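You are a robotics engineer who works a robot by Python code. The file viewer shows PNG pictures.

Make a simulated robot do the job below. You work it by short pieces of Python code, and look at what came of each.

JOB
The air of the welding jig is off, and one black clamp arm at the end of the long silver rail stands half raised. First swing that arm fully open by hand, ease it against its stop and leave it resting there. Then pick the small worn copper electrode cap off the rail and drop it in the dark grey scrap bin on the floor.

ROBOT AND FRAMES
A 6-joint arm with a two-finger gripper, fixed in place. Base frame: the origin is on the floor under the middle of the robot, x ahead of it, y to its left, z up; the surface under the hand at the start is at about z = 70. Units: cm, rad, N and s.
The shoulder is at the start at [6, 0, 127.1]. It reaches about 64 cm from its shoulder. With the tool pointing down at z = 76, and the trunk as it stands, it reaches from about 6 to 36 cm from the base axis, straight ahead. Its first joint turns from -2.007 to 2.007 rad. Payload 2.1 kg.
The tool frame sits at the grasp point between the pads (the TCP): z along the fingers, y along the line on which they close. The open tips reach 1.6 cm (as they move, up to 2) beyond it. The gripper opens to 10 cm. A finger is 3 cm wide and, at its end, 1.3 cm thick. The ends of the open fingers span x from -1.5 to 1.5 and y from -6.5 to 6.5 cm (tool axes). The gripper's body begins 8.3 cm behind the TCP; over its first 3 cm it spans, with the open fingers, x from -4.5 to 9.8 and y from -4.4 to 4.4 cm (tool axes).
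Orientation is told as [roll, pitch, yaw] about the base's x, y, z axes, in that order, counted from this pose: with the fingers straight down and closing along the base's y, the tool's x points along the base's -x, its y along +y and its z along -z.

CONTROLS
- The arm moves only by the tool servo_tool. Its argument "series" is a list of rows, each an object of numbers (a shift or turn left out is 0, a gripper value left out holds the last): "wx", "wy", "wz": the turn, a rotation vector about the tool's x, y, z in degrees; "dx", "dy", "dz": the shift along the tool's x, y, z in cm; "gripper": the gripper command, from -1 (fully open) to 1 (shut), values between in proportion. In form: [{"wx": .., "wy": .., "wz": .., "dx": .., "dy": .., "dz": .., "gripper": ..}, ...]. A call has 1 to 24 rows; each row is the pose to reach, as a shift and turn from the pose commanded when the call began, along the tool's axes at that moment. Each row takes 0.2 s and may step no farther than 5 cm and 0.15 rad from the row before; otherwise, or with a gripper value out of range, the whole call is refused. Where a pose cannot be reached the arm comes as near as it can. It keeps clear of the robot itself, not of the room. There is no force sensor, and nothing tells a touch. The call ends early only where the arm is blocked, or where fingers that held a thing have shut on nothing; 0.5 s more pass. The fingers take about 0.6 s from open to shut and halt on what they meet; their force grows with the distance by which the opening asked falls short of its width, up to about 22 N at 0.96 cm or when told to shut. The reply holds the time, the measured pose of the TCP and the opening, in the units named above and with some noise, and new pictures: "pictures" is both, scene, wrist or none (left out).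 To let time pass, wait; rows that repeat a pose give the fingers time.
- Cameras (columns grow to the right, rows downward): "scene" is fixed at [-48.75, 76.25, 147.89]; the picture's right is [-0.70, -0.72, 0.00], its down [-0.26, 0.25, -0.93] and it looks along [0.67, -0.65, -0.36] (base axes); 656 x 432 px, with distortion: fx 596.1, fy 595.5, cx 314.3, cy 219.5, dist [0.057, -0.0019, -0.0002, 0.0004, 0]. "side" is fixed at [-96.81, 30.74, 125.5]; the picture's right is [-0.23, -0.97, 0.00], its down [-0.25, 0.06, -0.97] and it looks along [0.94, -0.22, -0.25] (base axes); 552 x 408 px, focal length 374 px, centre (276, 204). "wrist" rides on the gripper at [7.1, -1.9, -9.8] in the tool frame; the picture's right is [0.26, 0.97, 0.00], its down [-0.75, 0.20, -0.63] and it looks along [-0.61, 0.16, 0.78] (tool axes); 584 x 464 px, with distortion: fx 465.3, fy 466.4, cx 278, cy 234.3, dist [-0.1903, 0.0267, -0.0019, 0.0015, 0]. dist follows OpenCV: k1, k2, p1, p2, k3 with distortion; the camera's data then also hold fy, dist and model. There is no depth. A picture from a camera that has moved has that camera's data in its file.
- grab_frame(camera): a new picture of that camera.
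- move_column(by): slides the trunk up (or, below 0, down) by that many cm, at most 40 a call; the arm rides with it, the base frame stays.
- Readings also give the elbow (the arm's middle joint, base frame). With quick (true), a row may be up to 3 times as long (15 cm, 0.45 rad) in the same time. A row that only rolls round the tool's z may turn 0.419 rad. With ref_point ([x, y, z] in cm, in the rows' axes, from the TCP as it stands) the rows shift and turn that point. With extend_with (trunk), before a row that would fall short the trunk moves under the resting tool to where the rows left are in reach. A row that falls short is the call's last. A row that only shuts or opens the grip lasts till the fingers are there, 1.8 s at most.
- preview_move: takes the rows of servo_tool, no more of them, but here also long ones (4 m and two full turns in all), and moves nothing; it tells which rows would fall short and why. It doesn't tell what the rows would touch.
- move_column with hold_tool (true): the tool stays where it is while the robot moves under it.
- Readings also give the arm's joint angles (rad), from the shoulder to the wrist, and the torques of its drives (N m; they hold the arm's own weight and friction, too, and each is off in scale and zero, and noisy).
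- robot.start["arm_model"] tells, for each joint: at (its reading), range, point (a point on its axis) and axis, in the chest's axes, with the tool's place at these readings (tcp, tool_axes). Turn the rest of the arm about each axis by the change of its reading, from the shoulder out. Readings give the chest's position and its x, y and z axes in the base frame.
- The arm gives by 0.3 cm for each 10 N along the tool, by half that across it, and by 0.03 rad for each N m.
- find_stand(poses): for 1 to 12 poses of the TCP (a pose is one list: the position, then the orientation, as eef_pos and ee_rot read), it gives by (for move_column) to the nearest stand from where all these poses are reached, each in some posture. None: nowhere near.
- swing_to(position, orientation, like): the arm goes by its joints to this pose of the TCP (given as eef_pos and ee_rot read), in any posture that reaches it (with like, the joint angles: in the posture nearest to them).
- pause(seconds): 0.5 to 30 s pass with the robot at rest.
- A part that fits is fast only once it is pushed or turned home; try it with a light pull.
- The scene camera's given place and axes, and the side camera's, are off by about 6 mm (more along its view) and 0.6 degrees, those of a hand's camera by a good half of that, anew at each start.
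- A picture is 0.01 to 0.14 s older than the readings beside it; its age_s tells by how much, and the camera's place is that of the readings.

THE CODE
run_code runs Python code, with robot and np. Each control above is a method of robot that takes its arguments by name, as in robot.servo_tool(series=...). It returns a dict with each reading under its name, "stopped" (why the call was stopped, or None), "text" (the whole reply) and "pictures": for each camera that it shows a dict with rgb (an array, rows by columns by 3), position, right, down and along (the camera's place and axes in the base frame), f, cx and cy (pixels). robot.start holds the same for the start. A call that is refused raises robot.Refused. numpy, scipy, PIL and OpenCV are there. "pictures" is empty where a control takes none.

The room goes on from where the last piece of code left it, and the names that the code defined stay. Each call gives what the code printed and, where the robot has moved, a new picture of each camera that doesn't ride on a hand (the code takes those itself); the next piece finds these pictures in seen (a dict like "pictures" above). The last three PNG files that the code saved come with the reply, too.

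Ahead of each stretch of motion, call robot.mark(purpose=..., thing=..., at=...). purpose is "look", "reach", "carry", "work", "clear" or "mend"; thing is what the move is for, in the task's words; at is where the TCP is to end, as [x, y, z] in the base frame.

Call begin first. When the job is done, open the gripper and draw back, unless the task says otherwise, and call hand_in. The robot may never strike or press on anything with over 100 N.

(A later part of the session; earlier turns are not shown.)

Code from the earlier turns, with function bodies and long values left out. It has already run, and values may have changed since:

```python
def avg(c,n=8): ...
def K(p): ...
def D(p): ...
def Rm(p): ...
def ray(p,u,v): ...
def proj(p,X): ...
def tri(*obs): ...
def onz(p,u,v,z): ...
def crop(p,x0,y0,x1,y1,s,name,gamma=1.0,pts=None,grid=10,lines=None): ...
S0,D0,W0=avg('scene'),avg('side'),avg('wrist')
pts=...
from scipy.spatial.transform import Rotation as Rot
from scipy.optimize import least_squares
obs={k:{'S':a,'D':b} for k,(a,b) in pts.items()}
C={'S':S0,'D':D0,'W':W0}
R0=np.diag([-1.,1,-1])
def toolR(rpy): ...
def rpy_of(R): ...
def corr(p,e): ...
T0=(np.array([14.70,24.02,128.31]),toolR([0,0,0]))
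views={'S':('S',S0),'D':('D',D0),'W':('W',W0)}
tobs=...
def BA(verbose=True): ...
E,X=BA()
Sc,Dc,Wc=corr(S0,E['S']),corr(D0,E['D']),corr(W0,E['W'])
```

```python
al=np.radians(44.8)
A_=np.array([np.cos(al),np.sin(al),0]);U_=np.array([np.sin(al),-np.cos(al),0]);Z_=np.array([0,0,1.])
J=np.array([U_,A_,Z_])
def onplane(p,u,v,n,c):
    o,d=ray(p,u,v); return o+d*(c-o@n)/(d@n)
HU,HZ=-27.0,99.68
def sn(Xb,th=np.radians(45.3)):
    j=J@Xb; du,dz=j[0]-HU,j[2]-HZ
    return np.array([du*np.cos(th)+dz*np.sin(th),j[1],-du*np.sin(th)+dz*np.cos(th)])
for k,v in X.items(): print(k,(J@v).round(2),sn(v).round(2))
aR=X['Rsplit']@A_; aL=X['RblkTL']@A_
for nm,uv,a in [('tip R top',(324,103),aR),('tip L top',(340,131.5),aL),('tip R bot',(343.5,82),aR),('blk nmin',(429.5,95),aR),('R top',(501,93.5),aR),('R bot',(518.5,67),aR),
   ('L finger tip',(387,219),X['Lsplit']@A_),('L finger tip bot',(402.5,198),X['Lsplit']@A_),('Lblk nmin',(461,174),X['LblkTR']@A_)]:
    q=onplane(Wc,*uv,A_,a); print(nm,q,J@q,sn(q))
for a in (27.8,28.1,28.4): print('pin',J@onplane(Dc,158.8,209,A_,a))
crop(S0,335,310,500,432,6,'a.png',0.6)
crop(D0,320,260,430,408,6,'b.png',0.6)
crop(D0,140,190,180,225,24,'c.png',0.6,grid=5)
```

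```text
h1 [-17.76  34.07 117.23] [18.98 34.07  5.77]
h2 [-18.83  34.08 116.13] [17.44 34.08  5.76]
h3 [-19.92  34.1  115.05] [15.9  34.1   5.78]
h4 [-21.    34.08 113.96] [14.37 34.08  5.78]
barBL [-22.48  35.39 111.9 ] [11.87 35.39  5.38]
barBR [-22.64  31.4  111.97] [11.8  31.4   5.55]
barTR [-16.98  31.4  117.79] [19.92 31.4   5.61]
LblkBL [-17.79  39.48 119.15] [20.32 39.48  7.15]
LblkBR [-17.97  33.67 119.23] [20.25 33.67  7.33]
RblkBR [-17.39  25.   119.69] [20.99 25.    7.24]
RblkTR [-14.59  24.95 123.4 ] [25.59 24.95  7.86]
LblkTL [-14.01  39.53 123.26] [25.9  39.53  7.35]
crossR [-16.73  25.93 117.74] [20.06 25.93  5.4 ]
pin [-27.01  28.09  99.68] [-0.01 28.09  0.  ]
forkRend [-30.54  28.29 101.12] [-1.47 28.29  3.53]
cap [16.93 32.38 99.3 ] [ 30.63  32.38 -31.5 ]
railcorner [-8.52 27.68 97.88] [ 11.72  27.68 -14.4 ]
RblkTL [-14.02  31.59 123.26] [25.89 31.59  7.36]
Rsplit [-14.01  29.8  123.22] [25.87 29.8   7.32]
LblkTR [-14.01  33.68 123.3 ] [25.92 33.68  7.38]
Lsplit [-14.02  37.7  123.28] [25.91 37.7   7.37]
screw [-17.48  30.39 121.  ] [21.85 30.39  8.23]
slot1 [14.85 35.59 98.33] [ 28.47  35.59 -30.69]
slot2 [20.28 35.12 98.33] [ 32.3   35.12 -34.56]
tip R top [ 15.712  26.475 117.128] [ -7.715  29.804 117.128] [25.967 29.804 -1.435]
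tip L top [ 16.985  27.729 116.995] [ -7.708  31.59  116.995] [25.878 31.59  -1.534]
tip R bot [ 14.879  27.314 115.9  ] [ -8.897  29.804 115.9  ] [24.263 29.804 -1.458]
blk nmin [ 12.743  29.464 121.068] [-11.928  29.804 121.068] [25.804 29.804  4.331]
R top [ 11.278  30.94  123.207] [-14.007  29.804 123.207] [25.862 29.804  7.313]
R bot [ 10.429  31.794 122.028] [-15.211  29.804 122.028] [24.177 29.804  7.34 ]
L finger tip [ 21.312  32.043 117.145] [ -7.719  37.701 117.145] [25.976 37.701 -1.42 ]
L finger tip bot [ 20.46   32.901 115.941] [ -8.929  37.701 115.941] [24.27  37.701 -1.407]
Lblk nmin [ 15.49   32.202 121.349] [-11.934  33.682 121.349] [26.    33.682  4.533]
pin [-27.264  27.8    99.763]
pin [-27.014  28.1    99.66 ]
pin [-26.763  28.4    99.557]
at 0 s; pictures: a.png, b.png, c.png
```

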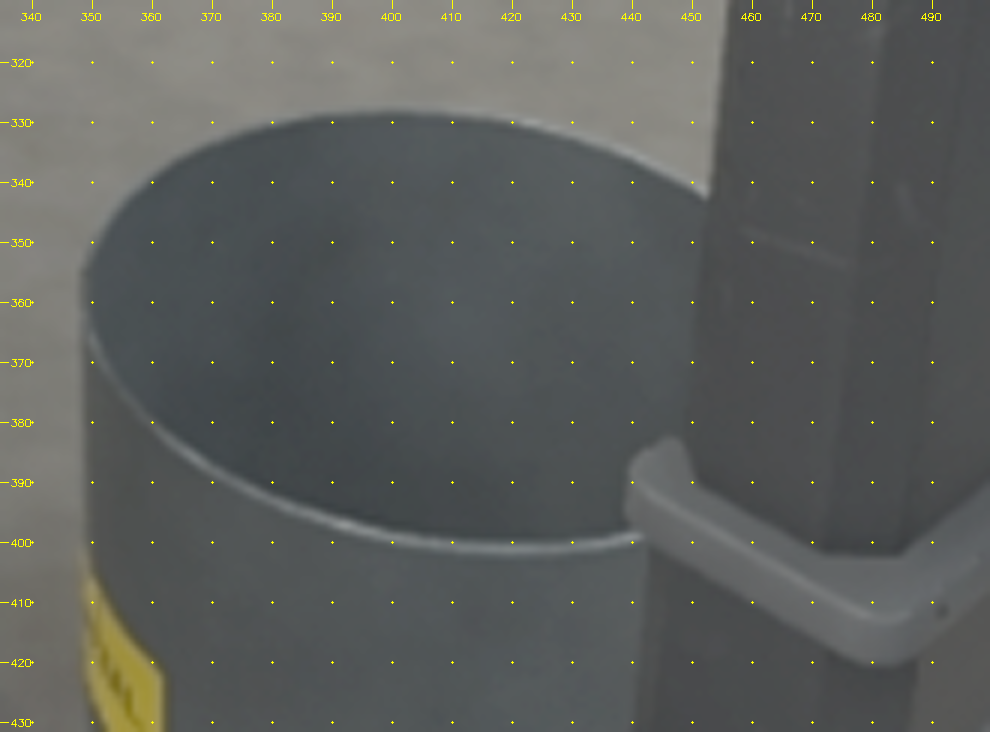

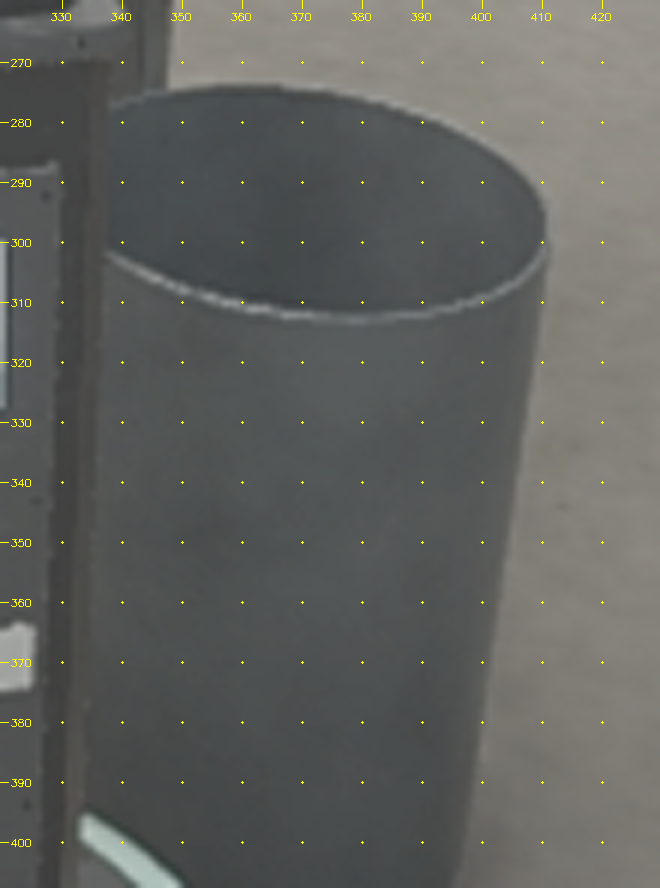

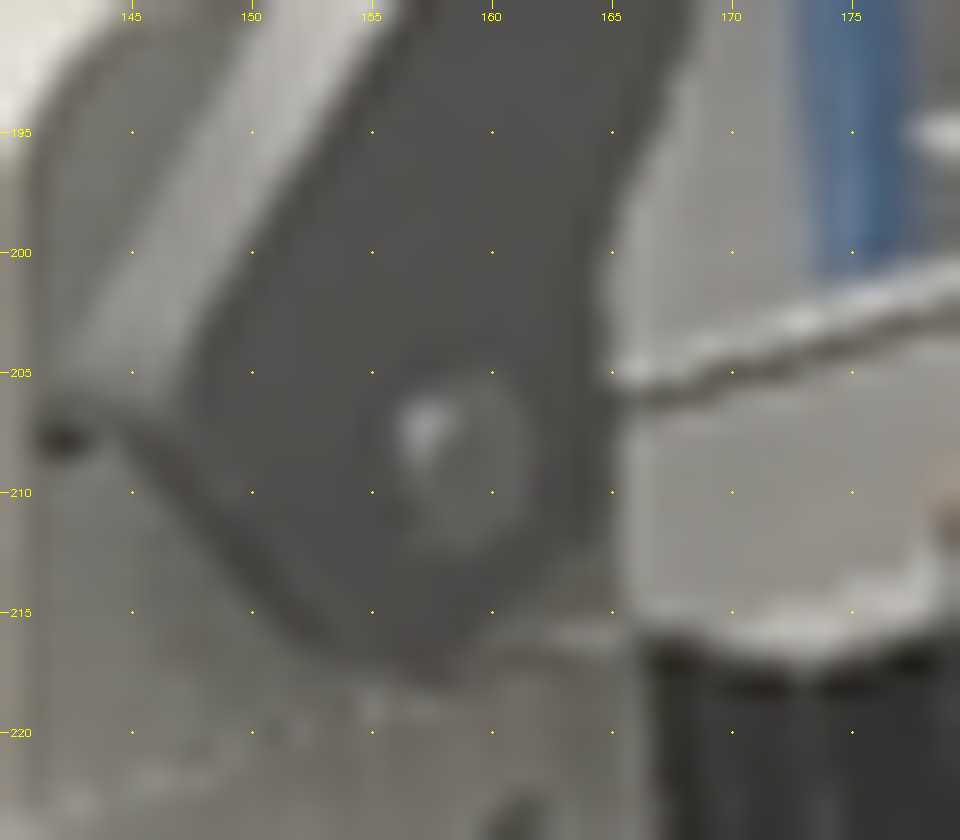

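```python
rimS=[(348.3,356),(360,338.5),(380,330),(400,328.3),(420,330),(440,336),(452,341.5),(360,380.5),(380,394),(400,399.5),(420,401),(438,399.3)]
rimD=[(340,277),(360,274),(380,275.8),(400,283),(411,298),(400,309.8),(380,312.8),(360,310.8),(340,303)]
def rb(x):
    return [np.linalg.norm(onz(p,*uv,x[2])[:2]-x[:2])-x[3] for p,L in((Sc,rimS),(Dc,rimD)) for uv in L]
s=least_squares(rb,[30,-30,60,15]);BIN=s.x;print('bin',s.x,np.abs(s.fun).max())
AM=robot.start['arm_model']; q0=np.array(AM['at']); rng=np.array(AM['range'])
def fk(q,cz=127.1,all=False):
    R=np.eye(3);t=np.zeros(3);pp=[]
    for i in range(7):
        p=np.array(AM['point'][i]);pp.append(R@p+t+[0,0,cz])
        if i==2: continue
        Ri=Rot.from_rotvec(np.array(AM['axis'][i])*(q[i]-q0[i])).as_matrix()
        t=t+R@(p-Ri@p);R=R@Ri
    out=(R@np.array(AM['tcp'])+t+[0,0,cz],R@np.array(AM['tool_axes']).T)
    return out+(np.array(pp),) if all else out
ii=[0,1,3,4,5,6]
def ik(p,R,qs,cz=127.1):
    def f(x):
        q=np.zeros(7);q[ii]=x;a,b=fk(q,cz)
        return np.r_[a-p,20*Rot.from_matrix(b@R.T).as_rotvec()]
    s=least_squares(f,np.clip(np.array(qs)[ii],rng[ii,0]+1e-4,rng[ii,1]-1e-4),bounds=(rng[ii,0],rng[ii,1]))
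    q=np.zeros(7);q[ii]=s.x;return q,np.linalg.norm(s.fun)
def armpt(th,s_,a_,n_):
    th=np.radians(th)
    return J.T@np.array([HU+s_*np.cos(th)-n_*np.sin(th),a_,HZ+s_*np.sin(th)+n_*np.cos(th)])
def Rphi(phi):
    f=np.radians(phi); z=-U_*np.cos(f)-Z_*np.sin(f); x=-U_*np.sin(f)+Z_*np.cos(f)
    return np.array([x,np.cross(z,x),z]).T
for cz in (127.1,135):
  for phi in (15,30,45,60):
    q=q0.copy();print('cz',cz,'phi',phi)
    for th in (45,70,90,105,120,135):
        q,e=ik(armpt(th,25.05,30.7,1.0),Rphi(phi),q,cz);print('  ',th,q.round(2),round(e,2))
```

```text
bin [ 32.063 -38.952  50.528  16.728] 0.29577438772657416
cz 127.1 phi 15
   45 [-0.52  0.74  0.    2.01  1.23  1.43  0.38] 0.0
   70 [-0.87  0.51  0.    2.07  1.5   1.3   0.58] 0.0
   90 [-1.18  0.54  0.    1.93  1.71  1.12  0.69] 0.0
   105 [-1.36  0.67  0.    1.73  1.84  0.99  0.73] 0.0
   120 [-1.51  0.89  0.    1.46  1.92  0.88  0.77] 0.0
   135 [-1.6   1.17  0.    1.08  1.93  0.78  0.85] 0.0
cz 127.1 phi 30
   45 [-0.6   0.53  0.    2.05  1.13  1.23  0.6 ] 0.0
   70 [-0.95  0.35  0.    1.99  1.28  1.1   0.91] 0.0
   90 [-1.24  0.43  0.    1.8   1.37  0.91  1.11] 0.0
   105 [-1.42  0.59  0.    1.58  1.4   0.78  1.22] 0.0
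   120 [-1.55  0.82  0.    1.3   1.39  0.69  1.33] 0.0
   135 [-1.64  1.13  0.    0.89  1.29  0.63  1.51] 0.0
cz 127.1 phi 45
   45 [-0.73  0.37  0.    2.03  0.95  1.05  0.9 ] 0.0
   70 [-1.08  0.28  0.    1.85  0.94  0.99  1.33] 0.0
   90 [-1.34  0.42  0.    1.57  0.88  0.88  1.64] 0.0
   105 [-1.5   0.62  0.    1.29  0.81  0.83  1.85] 0.0
   120 [-1.61  0.9   0.    0.9   0.7   0.83  2.05] 0.0
   135 [-1.7   1.32  0.    0.28  0.56  0.92  2.29] 0.76
cz 127.1 phi 60
   45 [-0.9   0.28  0.    1.95  0.66  0.95  1.29] 0.0
   70 [-1.23  0.31  0.    1.63  0.55  1.03  1.77] 0.0
   90 [-1.46  0.53  0.    1.23  0.46  1.09  2.09] 0.0
   105 [-1.59  0.83  0.    0.74  0.38  1.2   2.31] 0.0
   120 [-1.69  1.15  0.    0.28  0.33  1.24  2.45] 1.53
   135 [-1.76  1.27  0.    0.28  0.32  1.03  2.48] 3.62
cz 135 phi 15
   45 [-0.52  1.06  0.    1.88  1.27  1.36  0.19] 0.0
   70 [-0.87  0.82  0.    2.04  1.58  1.29  0.3 ] 0.0
   90 [-1.18  0.82  0.    1.92  1.83  1.18  0.4 ] 0.0
   105 [-1.36  0.94  0.    1.7   1.97  1.07  0.48] 0.0
   120 [-1.51  1.15  0.    1.37  2.04  0.95  0.57] 0.0
   135 [-1.6   1.48  0.    0.83  1.99  0.8   0.77] 0.0
cz 135 phi 30
   45 [-0.6   0.83  0.    2.01  1.24  1.12  0.32] 0.0
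   70 [-0.95  0.61  0.    2.06  1.46  1.03  0.55] 0.0
   90 [-1.24  0.65  0.    1.88  1.61  0.89  0.72] 0.0
   105 [-1.42  0.8   0.    1.65  1.68  0.77  0.83] 0.0
   120 [-1.55  1.03  0.    1.31  1.67  0.68  0.97] 0.0
   135 [-1.64  1.37  0.    0.78  1.47  0.61  1.28] 0.0
cz 135 phi 45
   45 [-0.73  0.64  0.    2.08  1.14  0.89  0.56] 0.0
   70 [-1.08  0.48  0.    1.99  1.18  0.82  0.95] 0.0
   90 [-1.34  0.58  0.    1.74  1.15  0.71  1.26] 0.0
   105 [-1.5   0.76  0.    1.45  1.07  0.65  1.49] 0.0
   120 [-1.61  1.03  0.    1.05  0.92  0.64  1.76] 0.0
   135 [-1.7   1.5   0.    0.28  0.65  0.78  2.15] 0.63
cz 135 phi 60
   45 [-0.9   0.51  0.    2.06  0.88  0.7   0.97] 0.0
   70 [-1.23  0.44  0.    1.84  0.72  0.76  1.51] 0.0
   90 [-1.46  0.61  0.    1.48  0.58  0.79  1.89] 0.0
   105 [-1.59  0.85  0.    1.09  0.47  0.87  2.13] 0.0
   120 [-1.69  1.32  0.    0.28  0.35  1.12  2.39] 0.45
   135 [-1.76  1.44  0.    0.28  0.35  0.89  2.42] 3.17
at 0 s; pictures: none, as the robot has not moved
```

```python
cmd=[T0[0].copy(),T0[1].copy()]; LOG=[]
def rows_of(poses,grips=None):
    p0,Rr=cmd; rows=[]
    for i,(p,R) in enumerate(poses):
        d=Rr.T@(p-p0); w=np.degrees(Rot.from_matrix(Rr.T@R).as_rotvec())
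        r=dict(dx=d[0],dy=d[1],dz=d[2],wx=w[0],wy=w[1],wz=w[2])
        if grips is not None: r['gripper']=grips[i]
        rows.append({k:float(v) for k,v in r.items()})
    return rows
def go(poses,grips=None,pictures='wrist',**kw):
    r=robot.servo_tool(series=rows_of(poses,grips),pictures=pictures,**kw)
    cmd[0],cmd[1]=poses[-1][0].copy(),poses[-1][1].copy()
    LOG.append((r,cmd[0].copy(),cmd[1].copy()))
    print('t',r['clock'],'stopped',r['stopped'],'pos',r['eef_pos'],'err(u,a,z)',J@(np.array(r['eef_pos'])-cmd[0]),'roterr',Rot.from_matrix(toolR(r['ee_rot'])@cmd[1].T).as_rotvec(),'open',r['opening'])
    print('  q',r['joint angles'],'tau',r['joint torques'],'chest',r['chest position'])
    return r
def ss(t): return t*t*(3-2*t)
def slerp(Ra,Rb,t): return Ra@Rot.from_rotvec(Rot.from_matrix(Ra.T@Rb).as_rotvec()*t).as_matrix()
def line(p,R,n):
    return [(cmd[0]+(p-cmd[0])*ss(t),slerp(cmd[1],R,ss(t))) for t in np.arange(1,n+1)/n]
PHI=32; RG=Rphi(PHI); G=armpt(45.3,25.05,30.7,0.8); pre=G-RG[:,2]*6
poses=line(pre,RG,15)
q=q0.copy()
for p,R in poses[::2]:
    q,e=ik(p,R,q); print(J@p,q.round(2),round(e,2),[sn(p+R@np.array([0,y,1.8])).round(1) for y in(-5,5)])
gr=list(np.linspace(-1,0,16)[1:])
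print(robot.preview_move(series=rows_of(poses,gr))['text'])
```

```text
[ -6.663  27.399 128.22 ] [-1.21  0.11  0.    1.53  0.01  1.51  1.22] 0.0 [array([35.8, 23.8,  1.9]), array([30.8, 30.9,  6.9])]
[ -6.496  27.704 127.573] [-1.12  0.11  0.    1.56  0.11  1.47  1.18] 0.0 [array([35. , 23.9,  1.5]), array([30.7, 31.4,  6.4])]
[ -6.213  28.223 126.474] [-0.97  0.13  0.    1.62  0.27  1.43  1.11] 0.0 [array([33.8, 23.9,  0.9]), array([30.4, 32.2,  5.4])]
[ -5.864  28.861 125.122] [-0.8   0.18  0.    1.71  0.46  1.39  1.02] 0.0 [array([32.4, 24.2,  0.4]), array([30.1, 33.2,  4.2])]
[ -5.503  29.523 123.721] [-0.65  0.25  0.    1.79  0.65  1.37  0.91] 0.0 [array([31. , 24.6,  0.1]), array([29.8, 34.1,  2.7])]
[ -5.181  30.113 122.47 ] [-0.53  0.34  0.    1.87  0.81  1.37  0.81] 0.0 [array([30. , 25.1, -0. ]), array([29.5, 35. ,  1.3])]
[ -4.949  30.538 121.572] [-0.46  0.41  0.    1.92  0.91  1.38  0.74] 0.0 [array([29.4, 25.5, -0.1]), array([29.2, 35.5,  0.2])]
[ -4.86   30.7   121.228] [-0.44  0.45  0.    1.94  0.95  1.38  0.72] 0.0 [array([29.1, 25.7, -0.2]), array([29.1, 35.7, -0.2])]
every row is in reach
at 0 s; pictures: scene, side
```

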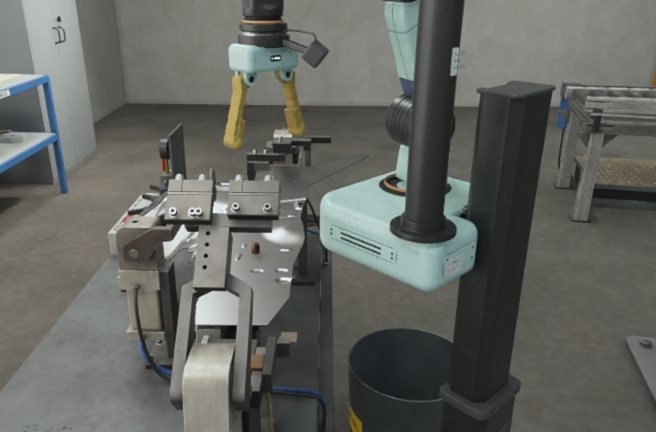

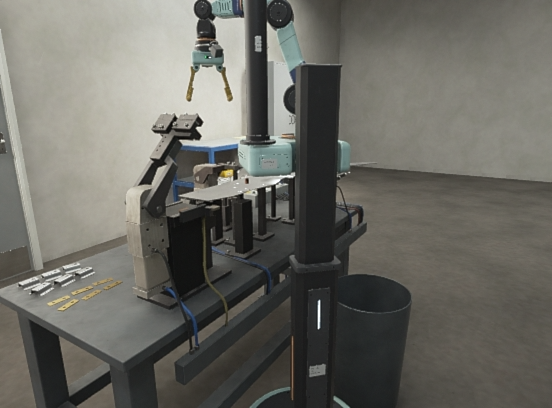

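```python
robot.mark(purpose='reach',thing='black clamp arm',at=[float(v) for v in G])
r=go(poses,gr)
W1,S1,D1=avg('wrist',5),avg('scene',5),avg('side',5); T1=(cmd[0].copy(),cmd[1].copy())
def box(th,s0,s1,a0,a1,n0,n1):
    c=lambda s,a,n:armpt(th,s,a,n)
    L=[[c(s0,a0,n),c(s1,a0,n),c(s1,a1,n),c(s0,a1,n),c(s0,a0,n)] for n in(n0,n1)]
    L+=[[c(s,a,n) for n in np.linspace(n0,n1,5)] for s in(s0,s1) for a in(a0,a1)]
    return [np.array(l) for l in L]
def model(th): return box(th,24.2,25.9,29.8,31.6,-1.45,7.35)+box(th,24.2,25.9,37.7,39.5,-1.45,7.35)
crop(corr(W1,E['W']),0,0,584,464,2,'a.png',0.8,grid=0,lines=model(45.3),pts=[G])
```

```text
t 3.5 stopped None pos [18.41, 25.17, 121.15] err(u,a,z) [-0.027  0.099 -0.078] roterr [ 0.003  0.001 -0.003] open 4.93
  q [-0.435, 0.447, 0.0, 1.939, 0.948, 1.382, 0.716] tau [-0.2, -4.75, -0.22, -1.95, 0.68, 0.71, -0.02] chest [0.03, 0.06, 127.14]
at 4 s; pictures: scene, side, a.png
```

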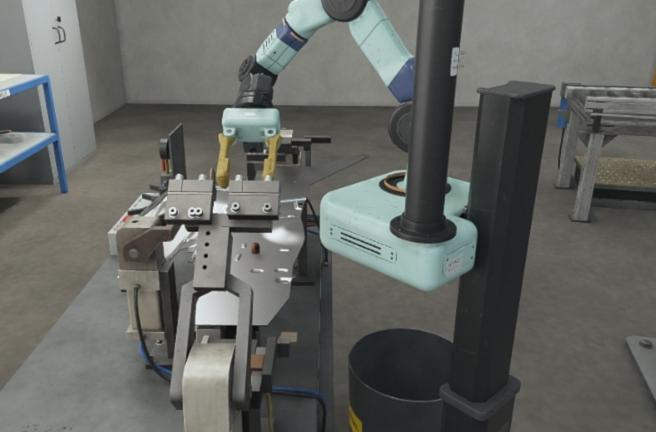

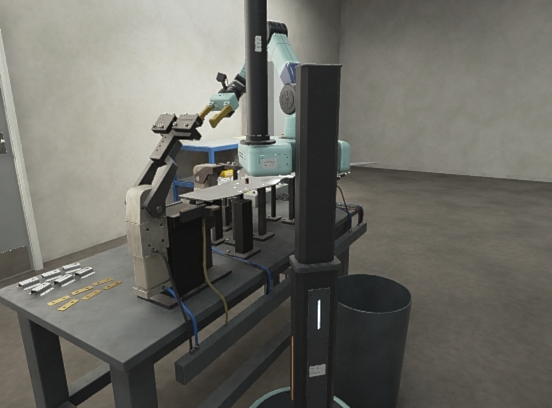

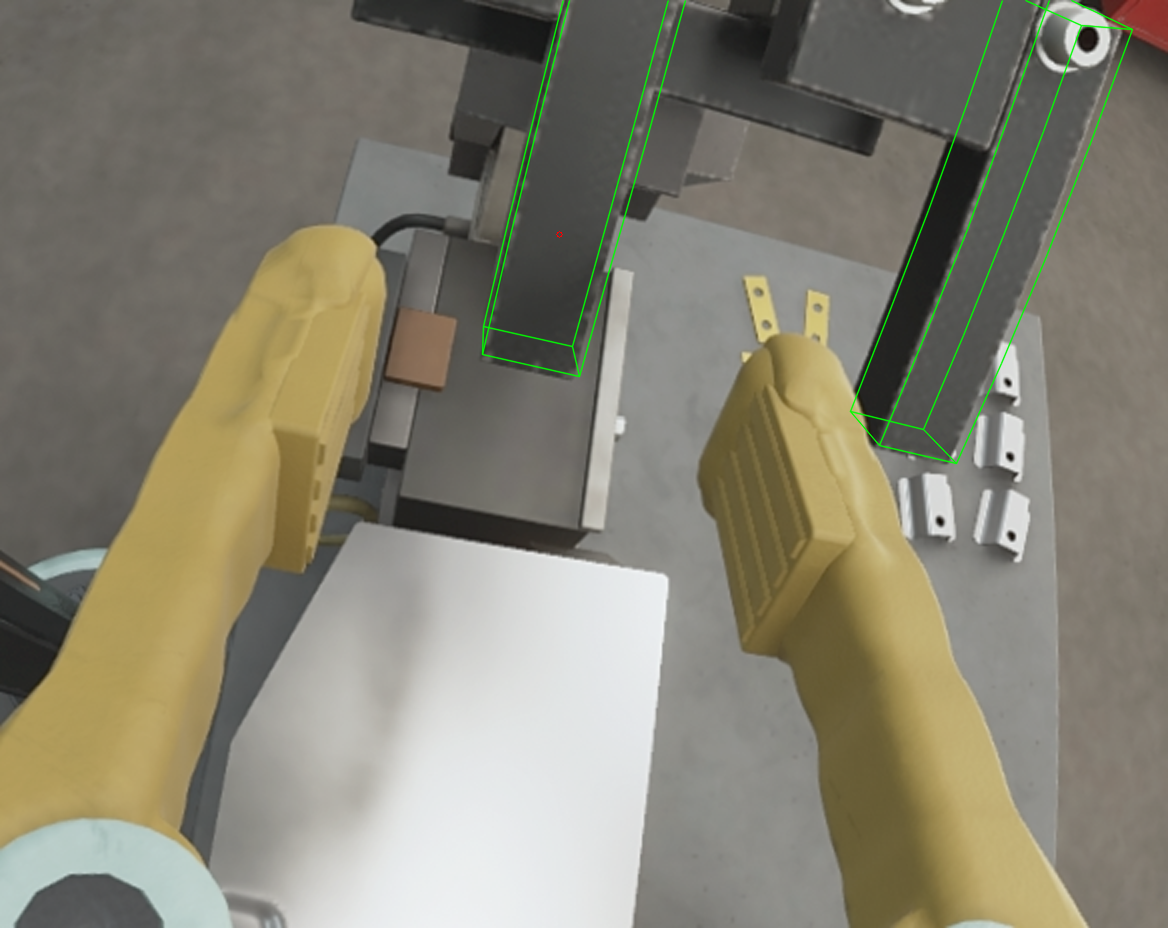

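```python
def tcp_at(th): return armpt(th,25.05,30.68,0.8)+RG[:,2]*0.3
poses=line(tcp_at(45.3),RG,6)
poses.append(poses[-1])
r=go(poses,[0]*6+[1])
W2=avg('wrist',3)
crop(corr(W2,E['W']),0,0,584,464,2,'a.png',0.8,grid=0,lines=model(45.3),pts=[G])
g=robot.grab_frame(camera='side'); print(g['text'])
```

```text
t 6.2 stopped None pos [14.59, 28.95, 117.88] err(u,a,z) [-0.058  0.072 -0.009] roterr [-0.001  0.001  0.   ] open 1.74
  q [-0.625, 0.51, 0.0, 2.049, 1.121, 1.194, 0.627] tau [0.17, -4.82, -0.23, -1.65, 0.63, 0.83, -0.06] chest [0.05, 0.06, 127.14]
taken
at 6 s; pictures: scene, side, a.png
```

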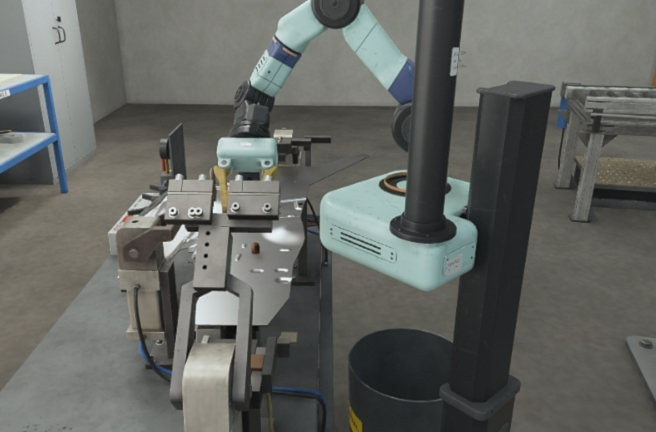

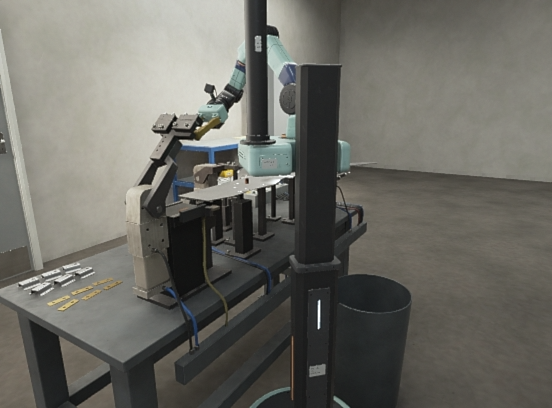

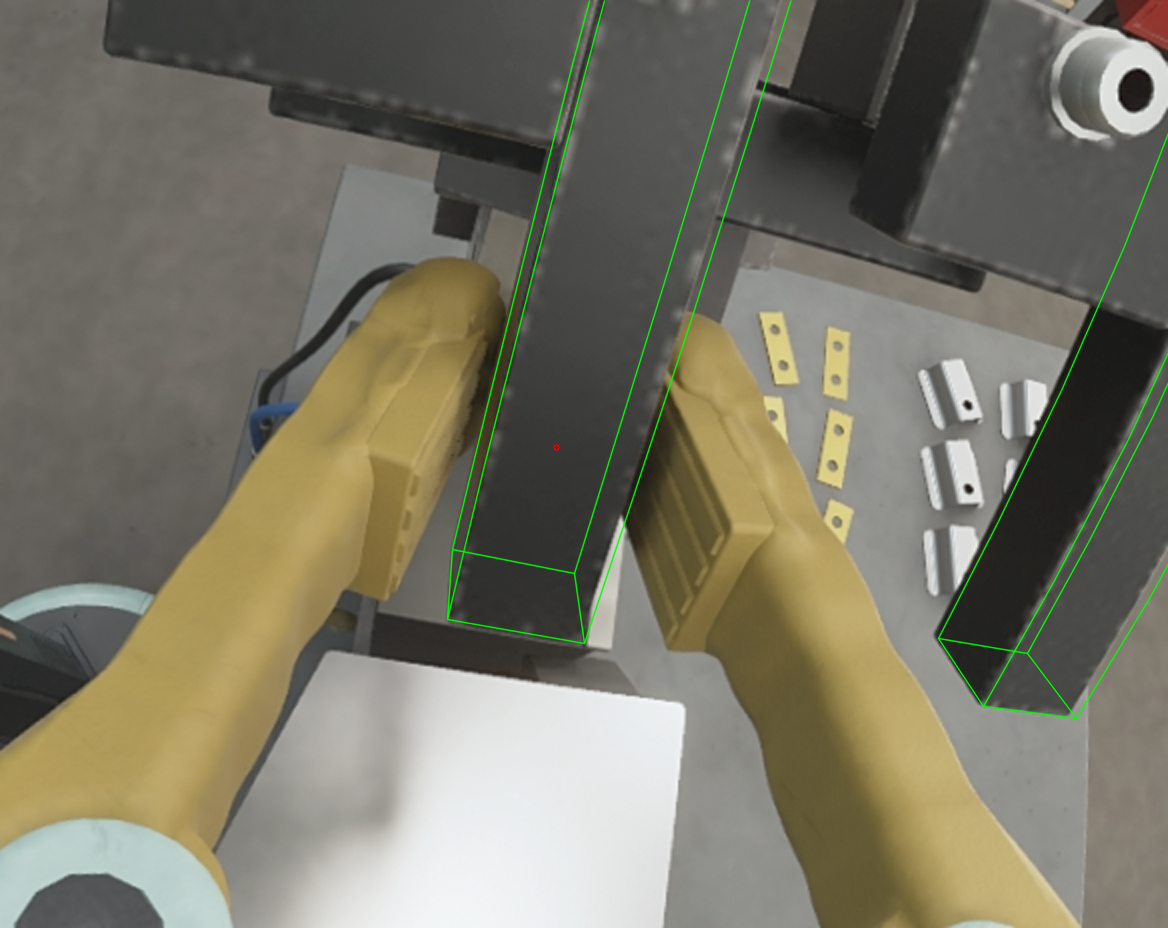

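```python
robot.mark(purpose='work',thing='black clamp arm',at=[float(v) for v in tcp_at(105)])
TH=45.3
def swing(th1,n):
    global TH
    poses=[(tcp_at(TH+(th1-TH)*ss(t)),RG) for t in np.arange(1,n+1)/n]
    r=go(poses,pictures='none'); TH=th1; return r
def show(th):
    global Wn,Dn,Sn
    Wn=corr(avg('wrist',3),E['W']);Dn=corr(avg('side',4),E['D']);Sn=corr(avg('scene',4),E['S'])
    crop(Wn,0,0,584,464,2,'a.png',0.8,grid=0,lines=model(th))
    pp=[armpt(th,*sn(X[k])) for k in ['h1','h2','h3','h4','barBL','barBR','LblkBL','RblkBR','RblkTR','LblkTL','pin']]
    crop(Dn,70,80,230,230,6,'b.png',0.7,grid=0,lines=model(th),pts=pp)
    crop(Sn,60,130,300,432,3,'c.png',0.7,grid=0,pts=pp)
r=swing(75,16); show(TH)
```

```text
t 8.5 stopped stopped in row 10: the arm was blocked; the commanded pose is now the measured one pos [10.99, 32.4, 120.71] err(u,a,z) [ 6.298 -0.052 -3.215] roterr [-0.015 -0.018  0.003] open 1.12
  q [-0.82, 0.387, 0.0, 2.053, 1.196, 1.114, 0.796] tau [-0.47, -4.56, -0.23, -0.67, -0.16, 1.12, -0.04] chest [0.21, 0.11, 127.1]
at 8 s; pictures: scene, side, a.png, b.png, c.png
```

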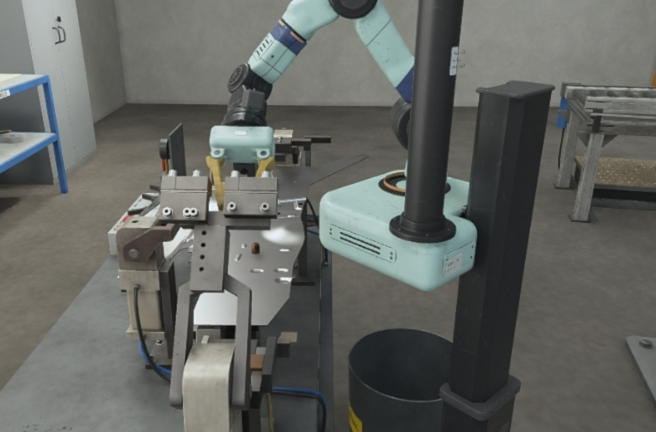

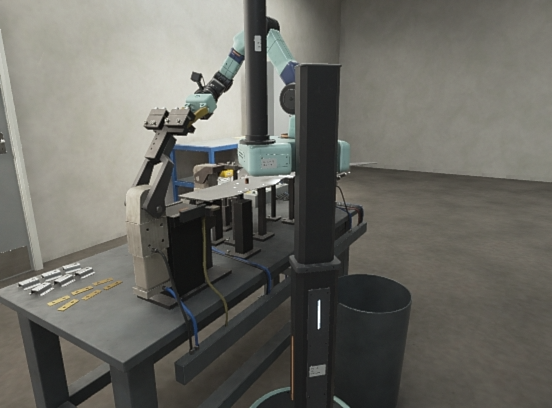

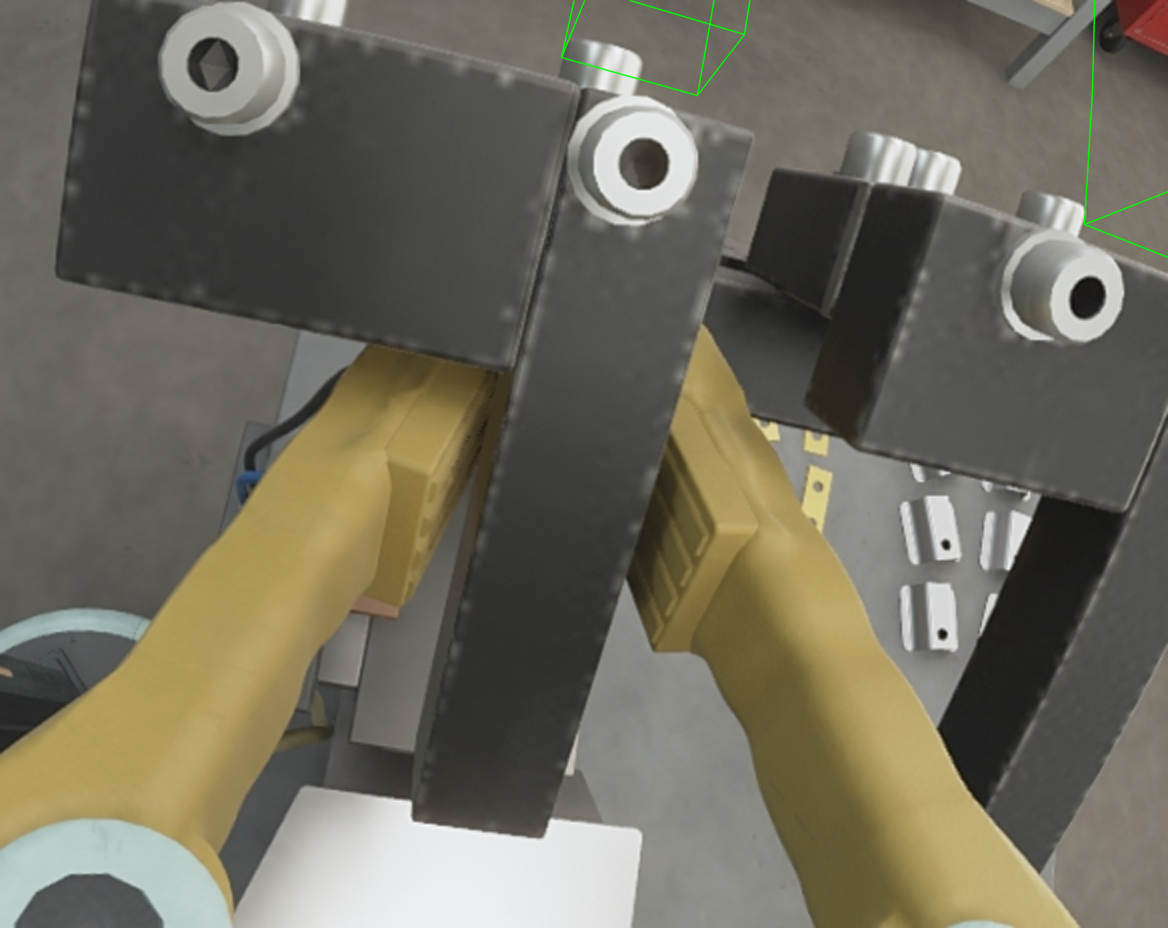

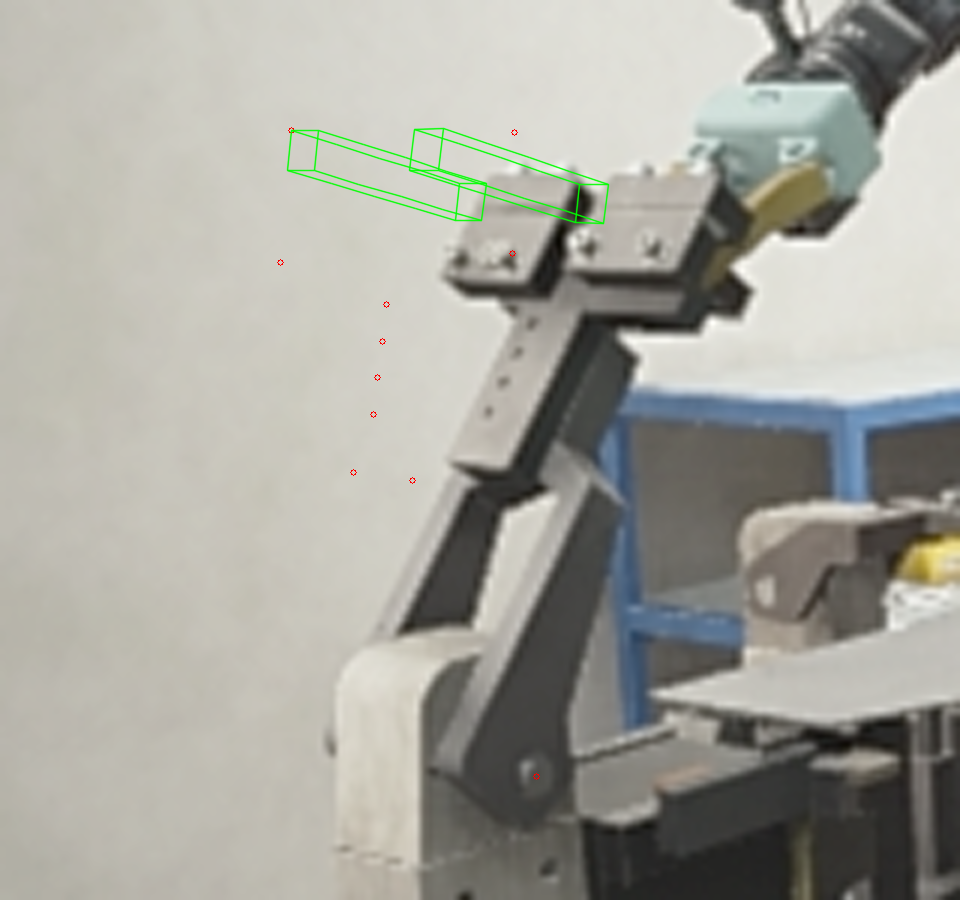

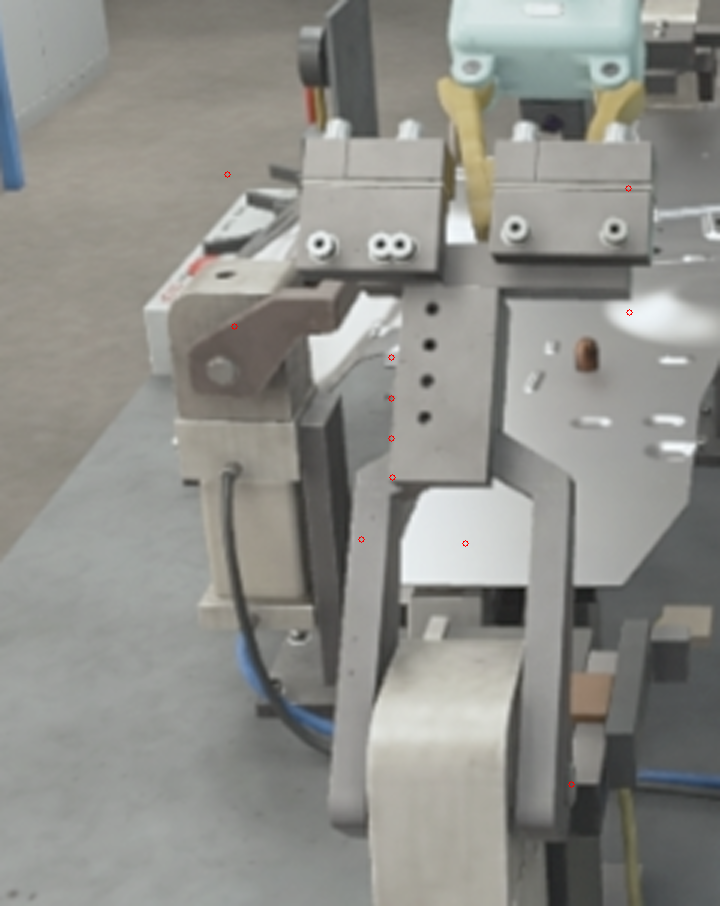

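```python
print(r['text'])
print(LOG[-2][0]['text'])
cmd[0]=np.array(r['eef_pos']);cmd[1]=toolR(r['ee_rot'])
def fit_th(cam,items,th0=50):
    s=least_squares(lambda x:np.concatenate([proj(cam,armpt(x[0],*c))[0]-uv for c,uv in items]),[th0]);return s.x[0],s.fun.round(1)
f6=lambda x,y:((x+.5)/6-.5+70,(y+.5)/6-.5+80)
print(fit_th(Dn,[(sn(X['h1']),f6(532,323)),(sn(X['h2']),f6(517,352)),(sn(X['h3']),f6(503,382)),(sn(X['h4']),f6(488,412)),(sn(X['LblkBL']),f6(442,272))]))
th,e=fit_th(Wn,[((25.9,29.8,-1.45),(208,410)),((25.9,31.6,-1.45),(273,418)),((25.9,31.6,7.35),(377,66)),((25.9,29.8,7.35),(290,43)),((25.9,29.8,4.35),(256,184))]);print(th,e)
print('tcp in arm frame',sn(cmd[0],np.radians(th)))
def jac(q,p,cz=127.1):
    a,R=fk(q,cz);loc=R.T@(p-a);Jm=[]
    for i in ii:
        q2=np.array(q,float);q2[i]+=1e-5;b,R2=fk(q2,cz);Jm.append((b+R2@loc-p)/1e-5/100)
    return np.array(Jm)
nn=lambda th:-U_*np.sin(np.radians(th))+Z_*np.cos(np.radians(th))
print('torque per 10N',jac(r['joint angles'],cmd[0])@nn(th)*10)
show(th)
```

```text
clock: 8.5
eef_pos: [10.99, 32.4, 120.71]
ee_rot: [0.005, 0.989, -0.782]
opening: 1.12
joint angles: [-0.82, 0.387, 0.0, 2.053, 1.196, 1.114, 0.796]
joint torques: [-0.47, -4.56, -0.23, -0.67, -0.16, 1.12, -0.04]
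elbow: [13.43, 8.27, 145.74]
joints allow a turn about the tool's z of: [2.094, -3.665]
trunk travel left (down, up): [-90.6, 8.4]
chest position: [0.21, 0.11, 127.1]
chest axes: [[1.0, 0.0011, -0.0014], [-0.0011, 1.0, -0.0008], [0.0014, 0.0008, 1.0]]
stopped in row 10: the arm was blocked; the commanded pose is now the measured one
clock: 6.2
eef_pos: [14.59, 28.95, 117.88]
ee_rot: [-0.003, 1.012, -0.791]
opening: 1.74
joint angles: [-0.625, 0.51, 0.0, 2.049, 1.121, 1.194, 0.627]
joint torques: [0.17, -4.82, -0.23, -1.65, 0.63, 0.83, -0.06]
elbow: [16.87, 7.87, 144.96]
joints allow a turn about the tool's z of: [2.269, -3.491]
trunk travel left (down, up): [-90.6, 8.4]
chest position: [0.05, 0.06, 127.14]
chest axes: [[1.0, 0.0, -0.0001], [0.0, 1.0, -0.0002], [0.0001, 0.0002, 1.0]]
(np.float64(52.66410795894899), array([-0.1, -0. ,  0. ,  0. , -0.1, -0.1,  0. , -0.2, -0. ,  0.8]))
52.77861745355229 [-6.7 -3.2 -2.9 -1.1 -1.3 -1.3 -1.8 -3.  -4.1  3.8]
tcp in arm frame [23.856 30.628  3.361]
torque per 10N [-2.102 -1.659 -1.051  1.334  1.448 -0.004]
at 8 s; pictures: a.png, b.png, c.png
```

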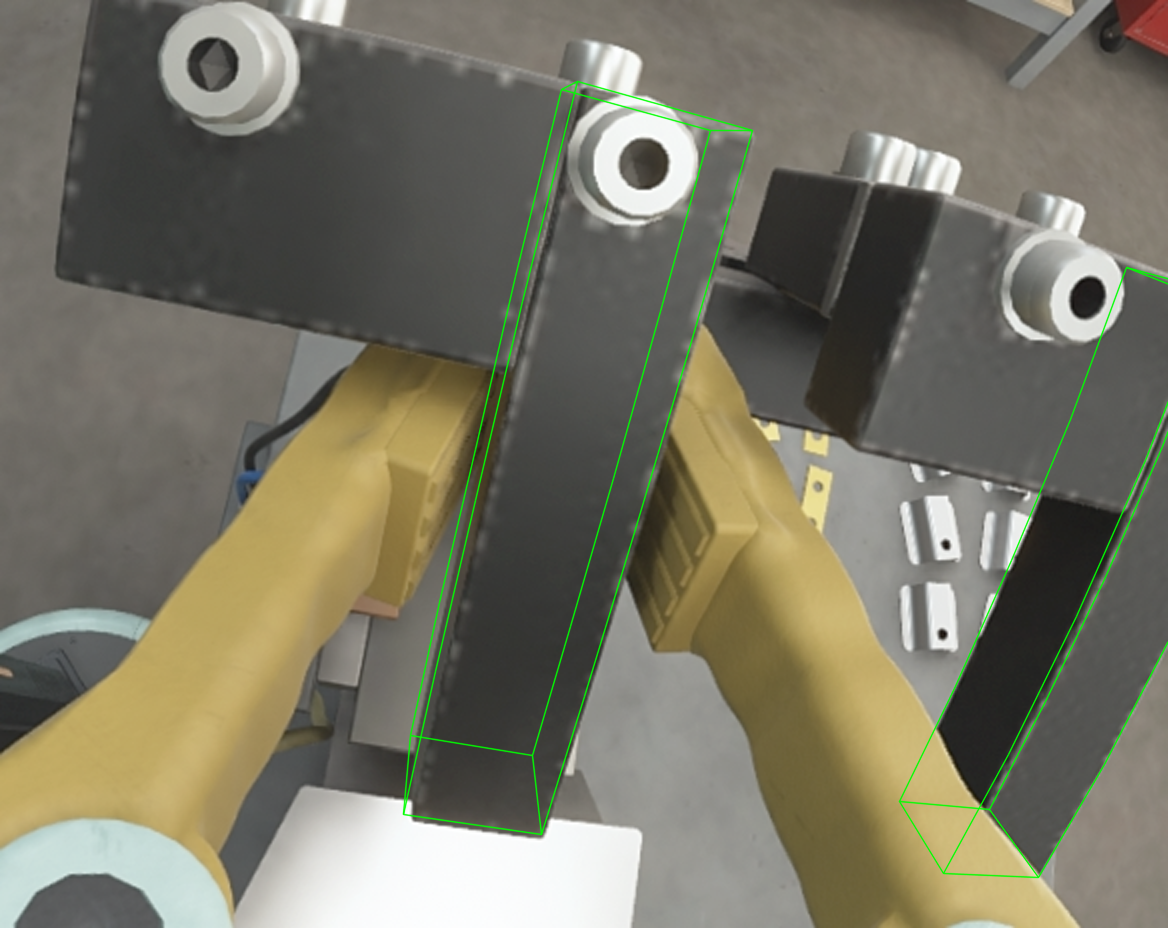

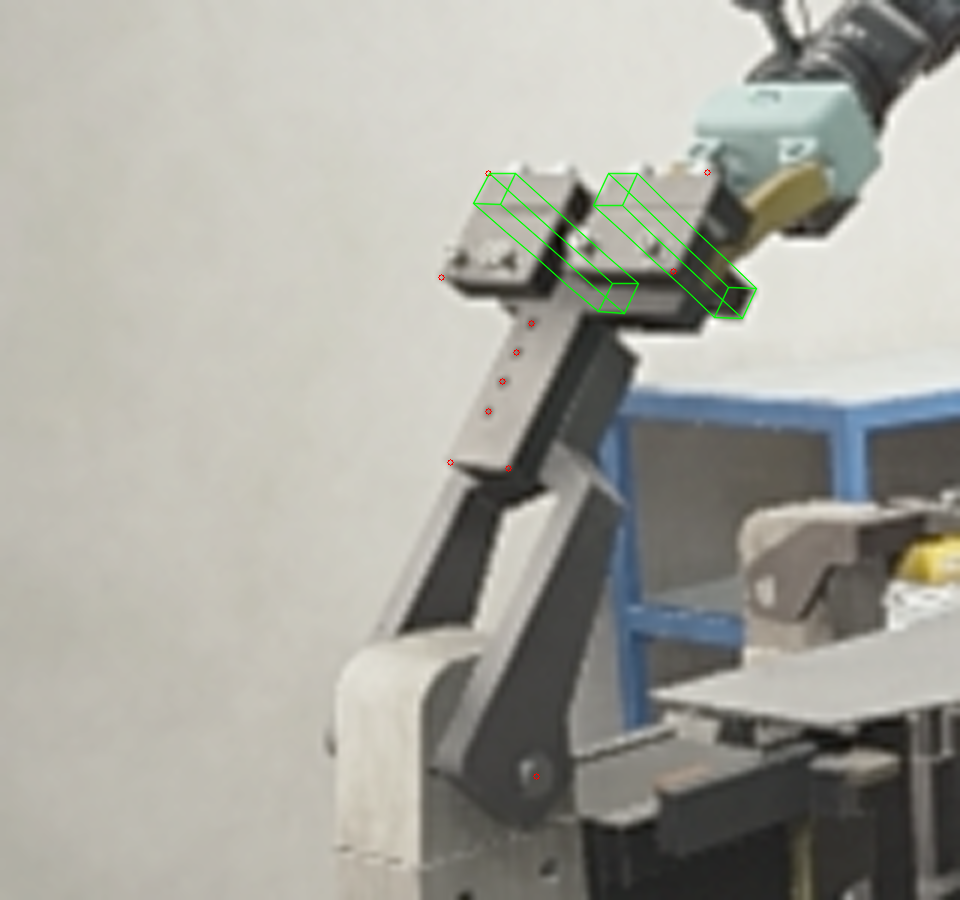

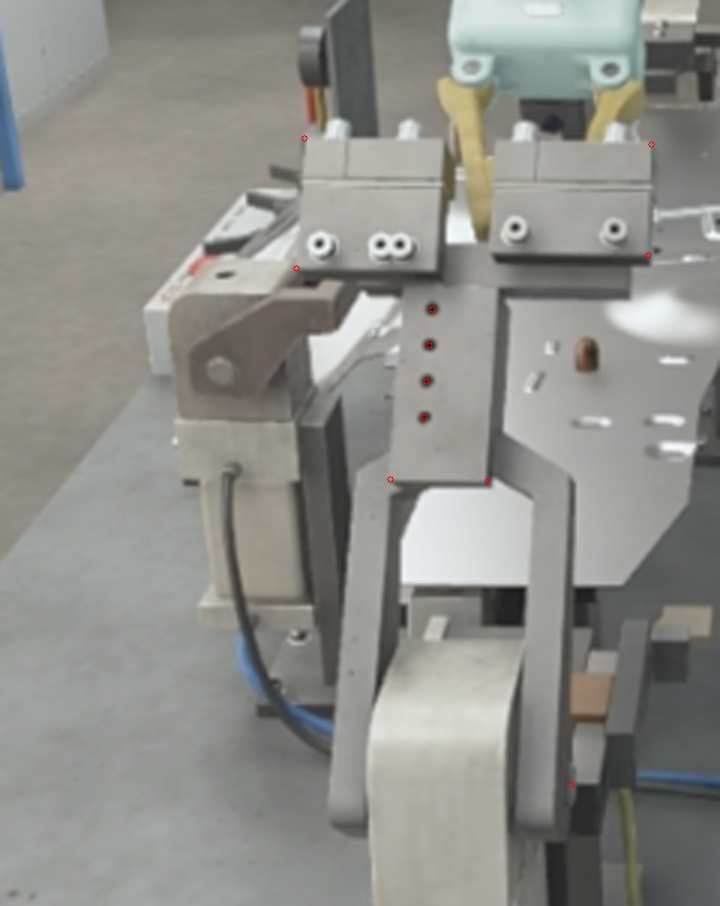

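```python
def ortho(R):
    u,s,vt=np.linalg.svd(R);return u@vt
Rct=ortho(Rm(W0))@T0[1]; pct=T0[1].T@(W0['position']-T0[0])
def tool_now(n=6):
    w=avg('wrist',n);R=ortho(Rm(w)).T@Rct;return w['position']-R@pct,R
p,R=tool_now();print(pct,p,rpy_of(R),sn(p,np.radians(52.7)))
for th_,phis in ((52.7,(32,15,0,-10,-20)),(70,(10,0,-10)),(90,(20,10,0)),(105,(25,15)),(120,(30,20)),(135,(35,25))):
  for phi in phis:
    pp=armpt(th_,25.05,30.68,2.1);q,e=ik(pp,Rphi(phi),r['joint angles'])
    a,b,P_=fk(q,all=True)
    print(th_,phi,q.round(2),round(e,2),'tau/10N',jac(q,pp)@nn(th_)*10,'wrist',J@P_[5])
```

```text
[ 7.19 -1.92 -9.72] [ 11.271  32.439 120.701] [ 0.005  0.99  -0.783] [23.948 30.855  3.253]
52.7 32 [-0.75  0.4   0.    2.05  1.17  1.17  0.77] 0.0 tau/10N [-2.104 -1.547 -0.815  1.32   1.478  0.   ] wrist [  5.167  30.684 132.537]
52.7 15 [-0.65  0.61  0.    2.07  1.34  1.39  0.47] 0.0 tau/10N [-2.104 -1.382 -0.305  0.771  1.554  0.   ] wrist [  7.76   30.684 126.572]
52.7 0 [-0.62  0.84  0.    2.02  1.42  1.61  0.28] 0.0 tau/10N [-2.104 -1.332 -0.069  0.367  1.282  0.   ] wrist [  8.51   30.684 120.878]
52.7 -10 [-0.63  1.    0.    1.95  1.46  1.77  0.19] 0.0 tau/10N [-2.104 -1.355 -0.033  0.186  0.991  0.   ] wrist [  8.175  30.684 117.058]
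52.7 -20 [-0.67  1.16  0.    1.86  1.5   1.93  0.13] 0.0 tau/10N [-2.104 -1.42  -0.081  0.077  0.649  0.   ] wrist [  7.182  30.684 113.354]
70 10 [-0.89  0.57  0.    2.07  1.58  1.36  0.51] 0.0 tau/10N [-2.485 -1.027 -0.718  0.53   0.958  0.   ] wrist [  1.26   30.684 127.757]
70 0 [-0.88  0.71  0.    2.06  1.66  1.53  0.37] 0.0 tau/10N [-2.485 -1.014 -0.585  0.269  0.702  0.   ] wrist [  1.594  30.684 123.936]
70 -10 [-0.89  0.87  0.    2.02  1.72  1.71  0.26] 0.0 tau/10N [-2.485 -1.027 -0.514  0.096  0.369  0.   ] wrist [  1.26   30.684 120.116]
90 20 [-1.23  0.51  0.    1.87  1.64  1.01  0.82] 0.0 tau/10N [-2.644 -0.102 -0.865  0.469  0.51   0.   ] wrist [ -8.427  30.684 132.254]
90 10 [-1.2   0.61  0.    1.93  1.82  1.19  0.6 ] 0.0 tau/10N [-2.644 -0.096 -0.753  0.201  0.315  0.   ] wrist [ -7.434  30.684 128.549]
90 0 [-1.19  0.74  0.    1.93  1.94  1.39  0.44] 0.0 tau/10N [-2.644 -0.093 -0.653  0.    -0.    -0.   ] wrist [ -7.1    30.684 124.729]
105 25 [-1.43  0.64  0.    1.61  1.58  0.81  1.04] 0.0 tau/10N [-2.554  0.947 -0.365  0.239  0.193  0.   ] wrist [-15.573  30.684 132.63 ]
105 15 [-1.39  0.7   0.    1.69  1.86  0.97  0.74] 0.0 tau/10N [-2.554  0.942 -0.298  0.    -0.    -0.   ] wrist [-14.261  30.684 129.026]
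120 30 [-1.57  0.87  0.    1.24  1.38  0.67  1.35] 0.0 tau/10N [-2.29   2.133  0.475  0.    -0.    -0.   ] wrist [-22.291  30.684 131.324]
120 20 [-1.54  0.89  0.    1.37  1.78  0.78  0.93] 0.0 tau/10N [-2.29   2.123  0.505 -0.214 -0.23  -0.   ] wrist [-20.67   30.684 127.848]
135 35 [-1.67  1.24  0.    0.61  0.95  0.69  1.89] 0.0 tau/10N [-1.87   3.333  1.573 -0.232  0.118 -0.   ] wrist [-28.177  30.684 128.527]
135 25 [-1.64  1.18  0.    0.9   1.52  0.64  1.28] 0.0 tau/10N [-1.87   3.322  1.52  -0.428 -0.215 -0.   ] wrist [-26.259  30.684 125.206]
at 8 s; pictures: none, as the robot has not moved
```

```python
TH=52.7; PH=-8
tgt=armpt(TH,25.05,30.62,1.8)
robot.mark(purpose='mend',thing='black clamp arm',at=[float(v) for v in tgt])
n=10
poses=[(cmd[0]+(tgt-cmd[0])*ss(min(1,t*1.3)),slerp(cmd[1],Rphi(PH),ss(max(0,(t-.1)/.9)))) for t in np.arange(1,n+1)/n]
for p,R in poses: print(R.T@(armpt(TH,24.2,30.62,4.35)-p),R.T@(armpt(TH,25.9,30.62,4.35)-p))
poses=[(cmd[0].copy(),cmd[1].copy())]+poses+[poses[-1]]
gr=[0.48]*(n+1)+[1]
pv=robot.preview_move(series=rows_of(poses,gr))['text'];print(pv)
if 'every row' in pv:
    r=go(poses,gr,pictures='none'); show(TH)
```

```text
[ 1.069 -0.004  0.065] [ 1.632 -0.003 -1.539]
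[ 1.196 -0.002  0.296] [ 1.799 -0.001 -1.293]
[ 1.335 -0.001  0.673] [ 2.043  0.    -0.873]
[1.415 0.001 1.151] [ 2.267  0.002 -0.32 ]
[1.381 0.002 1.664] [2.395 0.003 0.299]
[1.225 0.002 2.127] [2.394 0.003 0.894]
[0.986 0.002 2.454] [2.288 0.003 1.361]
[0.745 0.001 2.583] [2.145 0.001 1.619]
[0.572 0.    2.626] [2.033 0.    1.758]
[ 0.507 -0.     2.64 ] [1.989 0.    1.808]
every row is in reach
t 11.8 stopped None pos [12.56, 31.16, 120.55] err(u,a,z) [-0.008  0.249 -0.147] roterr [-0.001 -0.002  0.003] open 1.81
  q [-0.614, 0.979, 0.0, 1.96, 1.431, 1.738, 0.199] tau [-0.26, -4.96, -0.25, -0.25, -0.43, 1.09, -0.06] chest [0.04, 0.31, 127.08]
at 12 s; pictures: scene, side, a.png, b.png, c.png
```

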